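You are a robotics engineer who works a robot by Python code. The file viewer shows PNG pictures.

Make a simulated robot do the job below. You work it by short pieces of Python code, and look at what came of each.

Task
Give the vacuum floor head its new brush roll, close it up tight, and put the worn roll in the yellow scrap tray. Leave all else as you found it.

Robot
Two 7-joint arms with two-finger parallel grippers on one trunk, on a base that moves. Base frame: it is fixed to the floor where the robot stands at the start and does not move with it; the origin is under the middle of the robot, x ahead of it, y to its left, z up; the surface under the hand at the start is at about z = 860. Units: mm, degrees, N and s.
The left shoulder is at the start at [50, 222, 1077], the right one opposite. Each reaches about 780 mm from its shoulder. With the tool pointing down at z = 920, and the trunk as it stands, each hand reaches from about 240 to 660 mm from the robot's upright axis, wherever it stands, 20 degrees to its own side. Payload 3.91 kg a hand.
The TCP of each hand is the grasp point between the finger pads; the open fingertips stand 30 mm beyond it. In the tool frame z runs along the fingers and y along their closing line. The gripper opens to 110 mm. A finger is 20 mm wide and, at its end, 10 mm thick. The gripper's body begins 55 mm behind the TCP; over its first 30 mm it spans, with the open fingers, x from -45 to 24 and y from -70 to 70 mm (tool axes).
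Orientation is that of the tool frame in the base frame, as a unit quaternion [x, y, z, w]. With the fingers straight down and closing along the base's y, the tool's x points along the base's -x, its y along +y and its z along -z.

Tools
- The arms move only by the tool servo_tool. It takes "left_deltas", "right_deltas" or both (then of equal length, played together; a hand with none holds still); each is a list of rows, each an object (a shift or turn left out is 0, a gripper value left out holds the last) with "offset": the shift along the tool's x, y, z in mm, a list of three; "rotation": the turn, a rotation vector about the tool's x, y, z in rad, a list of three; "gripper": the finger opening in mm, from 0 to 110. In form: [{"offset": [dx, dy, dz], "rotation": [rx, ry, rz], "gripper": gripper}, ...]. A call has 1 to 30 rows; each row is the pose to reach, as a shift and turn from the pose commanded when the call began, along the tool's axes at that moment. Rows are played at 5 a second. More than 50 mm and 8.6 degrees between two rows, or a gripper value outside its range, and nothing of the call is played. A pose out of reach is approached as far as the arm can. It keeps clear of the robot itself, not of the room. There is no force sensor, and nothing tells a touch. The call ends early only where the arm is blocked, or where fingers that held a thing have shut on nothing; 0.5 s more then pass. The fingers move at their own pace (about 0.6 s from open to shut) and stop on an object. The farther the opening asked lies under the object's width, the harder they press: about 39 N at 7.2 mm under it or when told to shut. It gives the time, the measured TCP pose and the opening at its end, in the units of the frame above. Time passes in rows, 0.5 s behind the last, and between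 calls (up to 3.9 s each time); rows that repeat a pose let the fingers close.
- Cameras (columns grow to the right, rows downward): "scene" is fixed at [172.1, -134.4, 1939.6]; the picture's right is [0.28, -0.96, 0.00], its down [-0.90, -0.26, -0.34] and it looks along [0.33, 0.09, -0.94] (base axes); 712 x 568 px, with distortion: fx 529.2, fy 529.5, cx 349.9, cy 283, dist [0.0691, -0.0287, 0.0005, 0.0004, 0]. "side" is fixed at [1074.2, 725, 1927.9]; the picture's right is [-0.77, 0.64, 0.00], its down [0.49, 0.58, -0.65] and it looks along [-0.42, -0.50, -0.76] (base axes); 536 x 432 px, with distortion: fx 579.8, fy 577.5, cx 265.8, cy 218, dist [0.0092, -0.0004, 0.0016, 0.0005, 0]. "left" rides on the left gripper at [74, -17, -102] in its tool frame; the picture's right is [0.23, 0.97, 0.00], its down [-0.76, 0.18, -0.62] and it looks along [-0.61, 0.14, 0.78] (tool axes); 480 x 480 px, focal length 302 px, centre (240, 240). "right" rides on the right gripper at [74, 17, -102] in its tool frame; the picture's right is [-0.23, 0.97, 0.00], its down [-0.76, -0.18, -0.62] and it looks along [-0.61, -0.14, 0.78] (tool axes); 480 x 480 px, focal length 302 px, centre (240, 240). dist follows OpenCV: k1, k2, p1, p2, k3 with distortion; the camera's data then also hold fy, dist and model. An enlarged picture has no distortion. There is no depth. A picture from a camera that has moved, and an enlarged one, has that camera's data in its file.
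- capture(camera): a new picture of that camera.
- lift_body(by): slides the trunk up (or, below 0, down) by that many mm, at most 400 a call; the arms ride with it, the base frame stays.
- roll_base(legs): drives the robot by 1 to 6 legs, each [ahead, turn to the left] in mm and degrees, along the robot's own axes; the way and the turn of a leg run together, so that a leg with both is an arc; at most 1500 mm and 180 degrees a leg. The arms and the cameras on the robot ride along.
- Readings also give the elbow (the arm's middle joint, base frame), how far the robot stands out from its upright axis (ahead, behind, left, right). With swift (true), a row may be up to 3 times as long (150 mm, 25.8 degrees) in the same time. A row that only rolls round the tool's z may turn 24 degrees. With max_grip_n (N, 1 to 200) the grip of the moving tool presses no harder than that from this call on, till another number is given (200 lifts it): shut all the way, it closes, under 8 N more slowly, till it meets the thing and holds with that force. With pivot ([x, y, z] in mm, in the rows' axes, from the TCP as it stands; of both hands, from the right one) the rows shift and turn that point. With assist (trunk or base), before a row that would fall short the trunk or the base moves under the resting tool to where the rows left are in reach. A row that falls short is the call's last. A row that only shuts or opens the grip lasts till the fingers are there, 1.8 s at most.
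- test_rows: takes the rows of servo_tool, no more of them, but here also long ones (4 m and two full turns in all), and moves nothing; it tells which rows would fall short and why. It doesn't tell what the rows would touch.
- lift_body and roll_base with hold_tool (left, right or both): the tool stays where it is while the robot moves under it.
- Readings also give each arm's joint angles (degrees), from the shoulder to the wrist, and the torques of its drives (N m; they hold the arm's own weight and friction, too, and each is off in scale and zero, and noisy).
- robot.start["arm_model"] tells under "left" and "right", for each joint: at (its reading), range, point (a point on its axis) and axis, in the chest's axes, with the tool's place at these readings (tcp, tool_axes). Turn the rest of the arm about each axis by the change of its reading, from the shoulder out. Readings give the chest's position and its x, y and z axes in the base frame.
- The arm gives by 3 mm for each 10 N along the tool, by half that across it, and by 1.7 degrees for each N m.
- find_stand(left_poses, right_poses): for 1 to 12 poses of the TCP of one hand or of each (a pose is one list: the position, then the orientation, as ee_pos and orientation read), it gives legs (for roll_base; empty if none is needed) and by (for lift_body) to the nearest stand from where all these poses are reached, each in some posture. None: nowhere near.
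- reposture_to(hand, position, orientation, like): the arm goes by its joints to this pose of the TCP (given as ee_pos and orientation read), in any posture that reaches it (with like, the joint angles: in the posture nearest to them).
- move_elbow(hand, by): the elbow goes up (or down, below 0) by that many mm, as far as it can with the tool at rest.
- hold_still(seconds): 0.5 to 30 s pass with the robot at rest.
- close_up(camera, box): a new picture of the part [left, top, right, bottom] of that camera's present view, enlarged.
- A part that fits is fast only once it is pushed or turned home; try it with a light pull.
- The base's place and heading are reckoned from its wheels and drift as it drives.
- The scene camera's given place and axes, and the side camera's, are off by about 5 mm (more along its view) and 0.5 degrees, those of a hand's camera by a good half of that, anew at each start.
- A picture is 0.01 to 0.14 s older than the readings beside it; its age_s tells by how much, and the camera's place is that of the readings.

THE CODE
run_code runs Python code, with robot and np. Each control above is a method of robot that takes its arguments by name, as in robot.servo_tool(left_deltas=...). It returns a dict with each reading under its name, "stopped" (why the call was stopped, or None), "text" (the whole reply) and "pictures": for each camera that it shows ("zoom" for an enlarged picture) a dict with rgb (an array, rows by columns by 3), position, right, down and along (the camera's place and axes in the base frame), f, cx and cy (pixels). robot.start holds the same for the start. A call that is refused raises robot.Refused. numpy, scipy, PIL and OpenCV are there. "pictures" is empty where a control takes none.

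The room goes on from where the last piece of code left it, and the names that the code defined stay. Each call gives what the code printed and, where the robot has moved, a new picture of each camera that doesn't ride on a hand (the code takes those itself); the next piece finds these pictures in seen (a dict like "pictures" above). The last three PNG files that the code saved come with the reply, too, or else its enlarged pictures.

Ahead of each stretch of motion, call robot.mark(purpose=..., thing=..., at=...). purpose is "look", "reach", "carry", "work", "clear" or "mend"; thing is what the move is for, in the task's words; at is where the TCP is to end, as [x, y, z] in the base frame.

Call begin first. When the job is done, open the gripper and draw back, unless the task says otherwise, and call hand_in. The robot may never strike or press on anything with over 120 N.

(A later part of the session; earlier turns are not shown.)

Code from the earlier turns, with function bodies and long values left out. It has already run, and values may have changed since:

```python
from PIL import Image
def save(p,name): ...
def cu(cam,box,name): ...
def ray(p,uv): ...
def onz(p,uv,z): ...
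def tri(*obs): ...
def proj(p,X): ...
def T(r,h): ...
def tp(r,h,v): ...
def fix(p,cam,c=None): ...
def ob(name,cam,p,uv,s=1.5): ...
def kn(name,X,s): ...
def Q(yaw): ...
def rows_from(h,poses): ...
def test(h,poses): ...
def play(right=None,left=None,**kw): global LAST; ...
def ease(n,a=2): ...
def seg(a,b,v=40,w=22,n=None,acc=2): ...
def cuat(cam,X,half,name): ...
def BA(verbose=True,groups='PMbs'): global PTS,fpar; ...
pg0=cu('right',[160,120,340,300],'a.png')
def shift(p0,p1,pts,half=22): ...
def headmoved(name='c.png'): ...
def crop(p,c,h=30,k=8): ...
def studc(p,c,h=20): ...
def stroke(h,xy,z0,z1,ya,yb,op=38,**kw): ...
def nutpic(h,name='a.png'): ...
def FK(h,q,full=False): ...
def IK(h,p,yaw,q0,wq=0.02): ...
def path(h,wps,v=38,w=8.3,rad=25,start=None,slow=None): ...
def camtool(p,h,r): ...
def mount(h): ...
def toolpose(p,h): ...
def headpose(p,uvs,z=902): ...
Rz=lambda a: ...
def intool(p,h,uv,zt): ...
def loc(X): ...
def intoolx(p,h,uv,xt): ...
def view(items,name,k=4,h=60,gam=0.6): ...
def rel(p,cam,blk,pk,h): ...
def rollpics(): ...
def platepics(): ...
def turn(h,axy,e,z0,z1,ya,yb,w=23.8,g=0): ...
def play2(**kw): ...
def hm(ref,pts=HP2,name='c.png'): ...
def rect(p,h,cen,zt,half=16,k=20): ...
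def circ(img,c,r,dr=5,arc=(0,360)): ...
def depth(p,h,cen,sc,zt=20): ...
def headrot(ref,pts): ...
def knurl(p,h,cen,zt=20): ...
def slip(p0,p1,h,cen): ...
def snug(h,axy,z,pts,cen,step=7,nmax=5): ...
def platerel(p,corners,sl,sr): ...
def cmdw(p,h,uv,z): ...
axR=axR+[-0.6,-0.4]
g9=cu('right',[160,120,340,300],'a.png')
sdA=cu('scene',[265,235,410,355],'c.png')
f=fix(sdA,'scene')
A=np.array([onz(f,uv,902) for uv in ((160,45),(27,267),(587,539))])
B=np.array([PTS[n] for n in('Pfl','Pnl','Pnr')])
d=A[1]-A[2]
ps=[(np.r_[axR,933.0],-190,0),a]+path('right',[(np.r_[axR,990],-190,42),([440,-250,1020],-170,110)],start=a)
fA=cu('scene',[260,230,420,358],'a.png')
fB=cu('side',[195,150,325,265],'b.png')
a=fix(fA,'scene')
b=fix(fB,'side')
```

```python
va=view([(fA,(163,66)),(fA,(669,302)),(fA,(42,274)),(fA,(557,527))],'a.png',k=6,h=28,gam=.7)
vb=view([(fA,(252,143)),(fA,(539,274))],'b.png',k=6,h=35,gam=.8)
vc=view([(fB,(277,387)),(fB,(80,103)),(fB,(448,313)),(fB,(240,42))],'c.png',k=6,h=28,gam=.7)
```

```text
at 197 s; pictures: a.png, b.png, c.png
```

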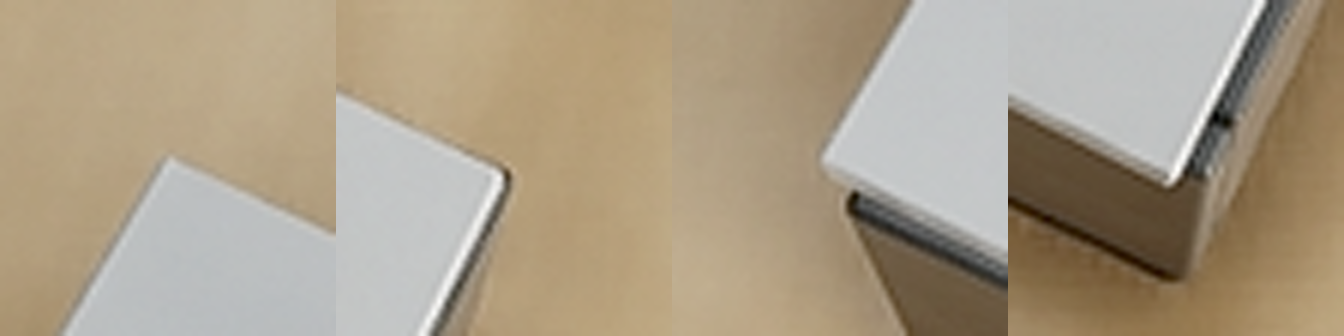

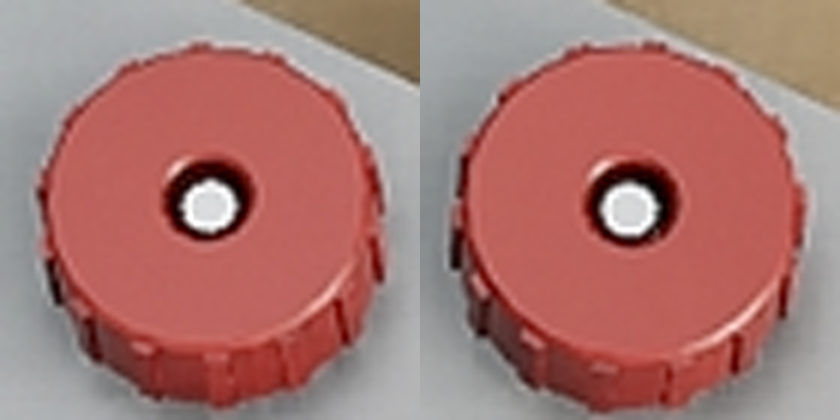

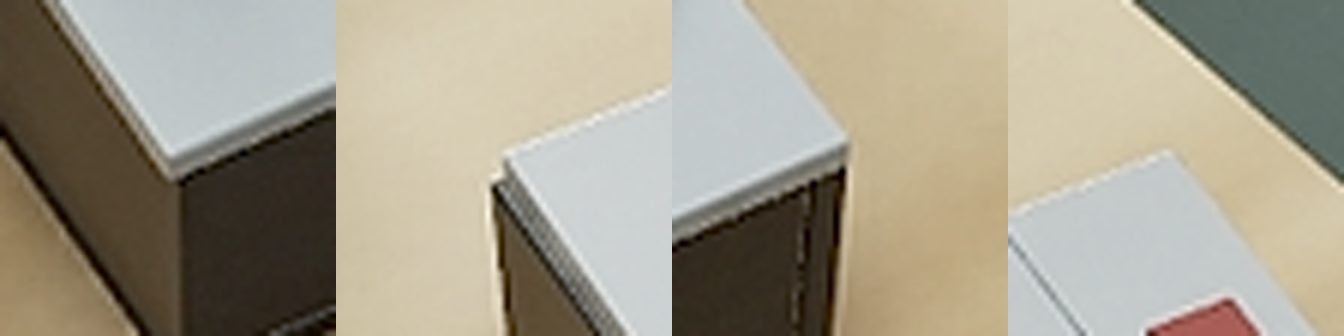

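```python
platerel(fA,[va(168,155),va(504,173),va(821,158),va(1172,181)],vb(210,207),vb(629,210));
```

```text
body [496.58   3.03] -9.98 plate offset [0.41 1.51] turn -0.85 studs [550.25  69.72] [524.25 -77.99]
at 197 s; pictures: none, as the robot has not moved
```

Request:
hand_in()

```text
Handed in.
```

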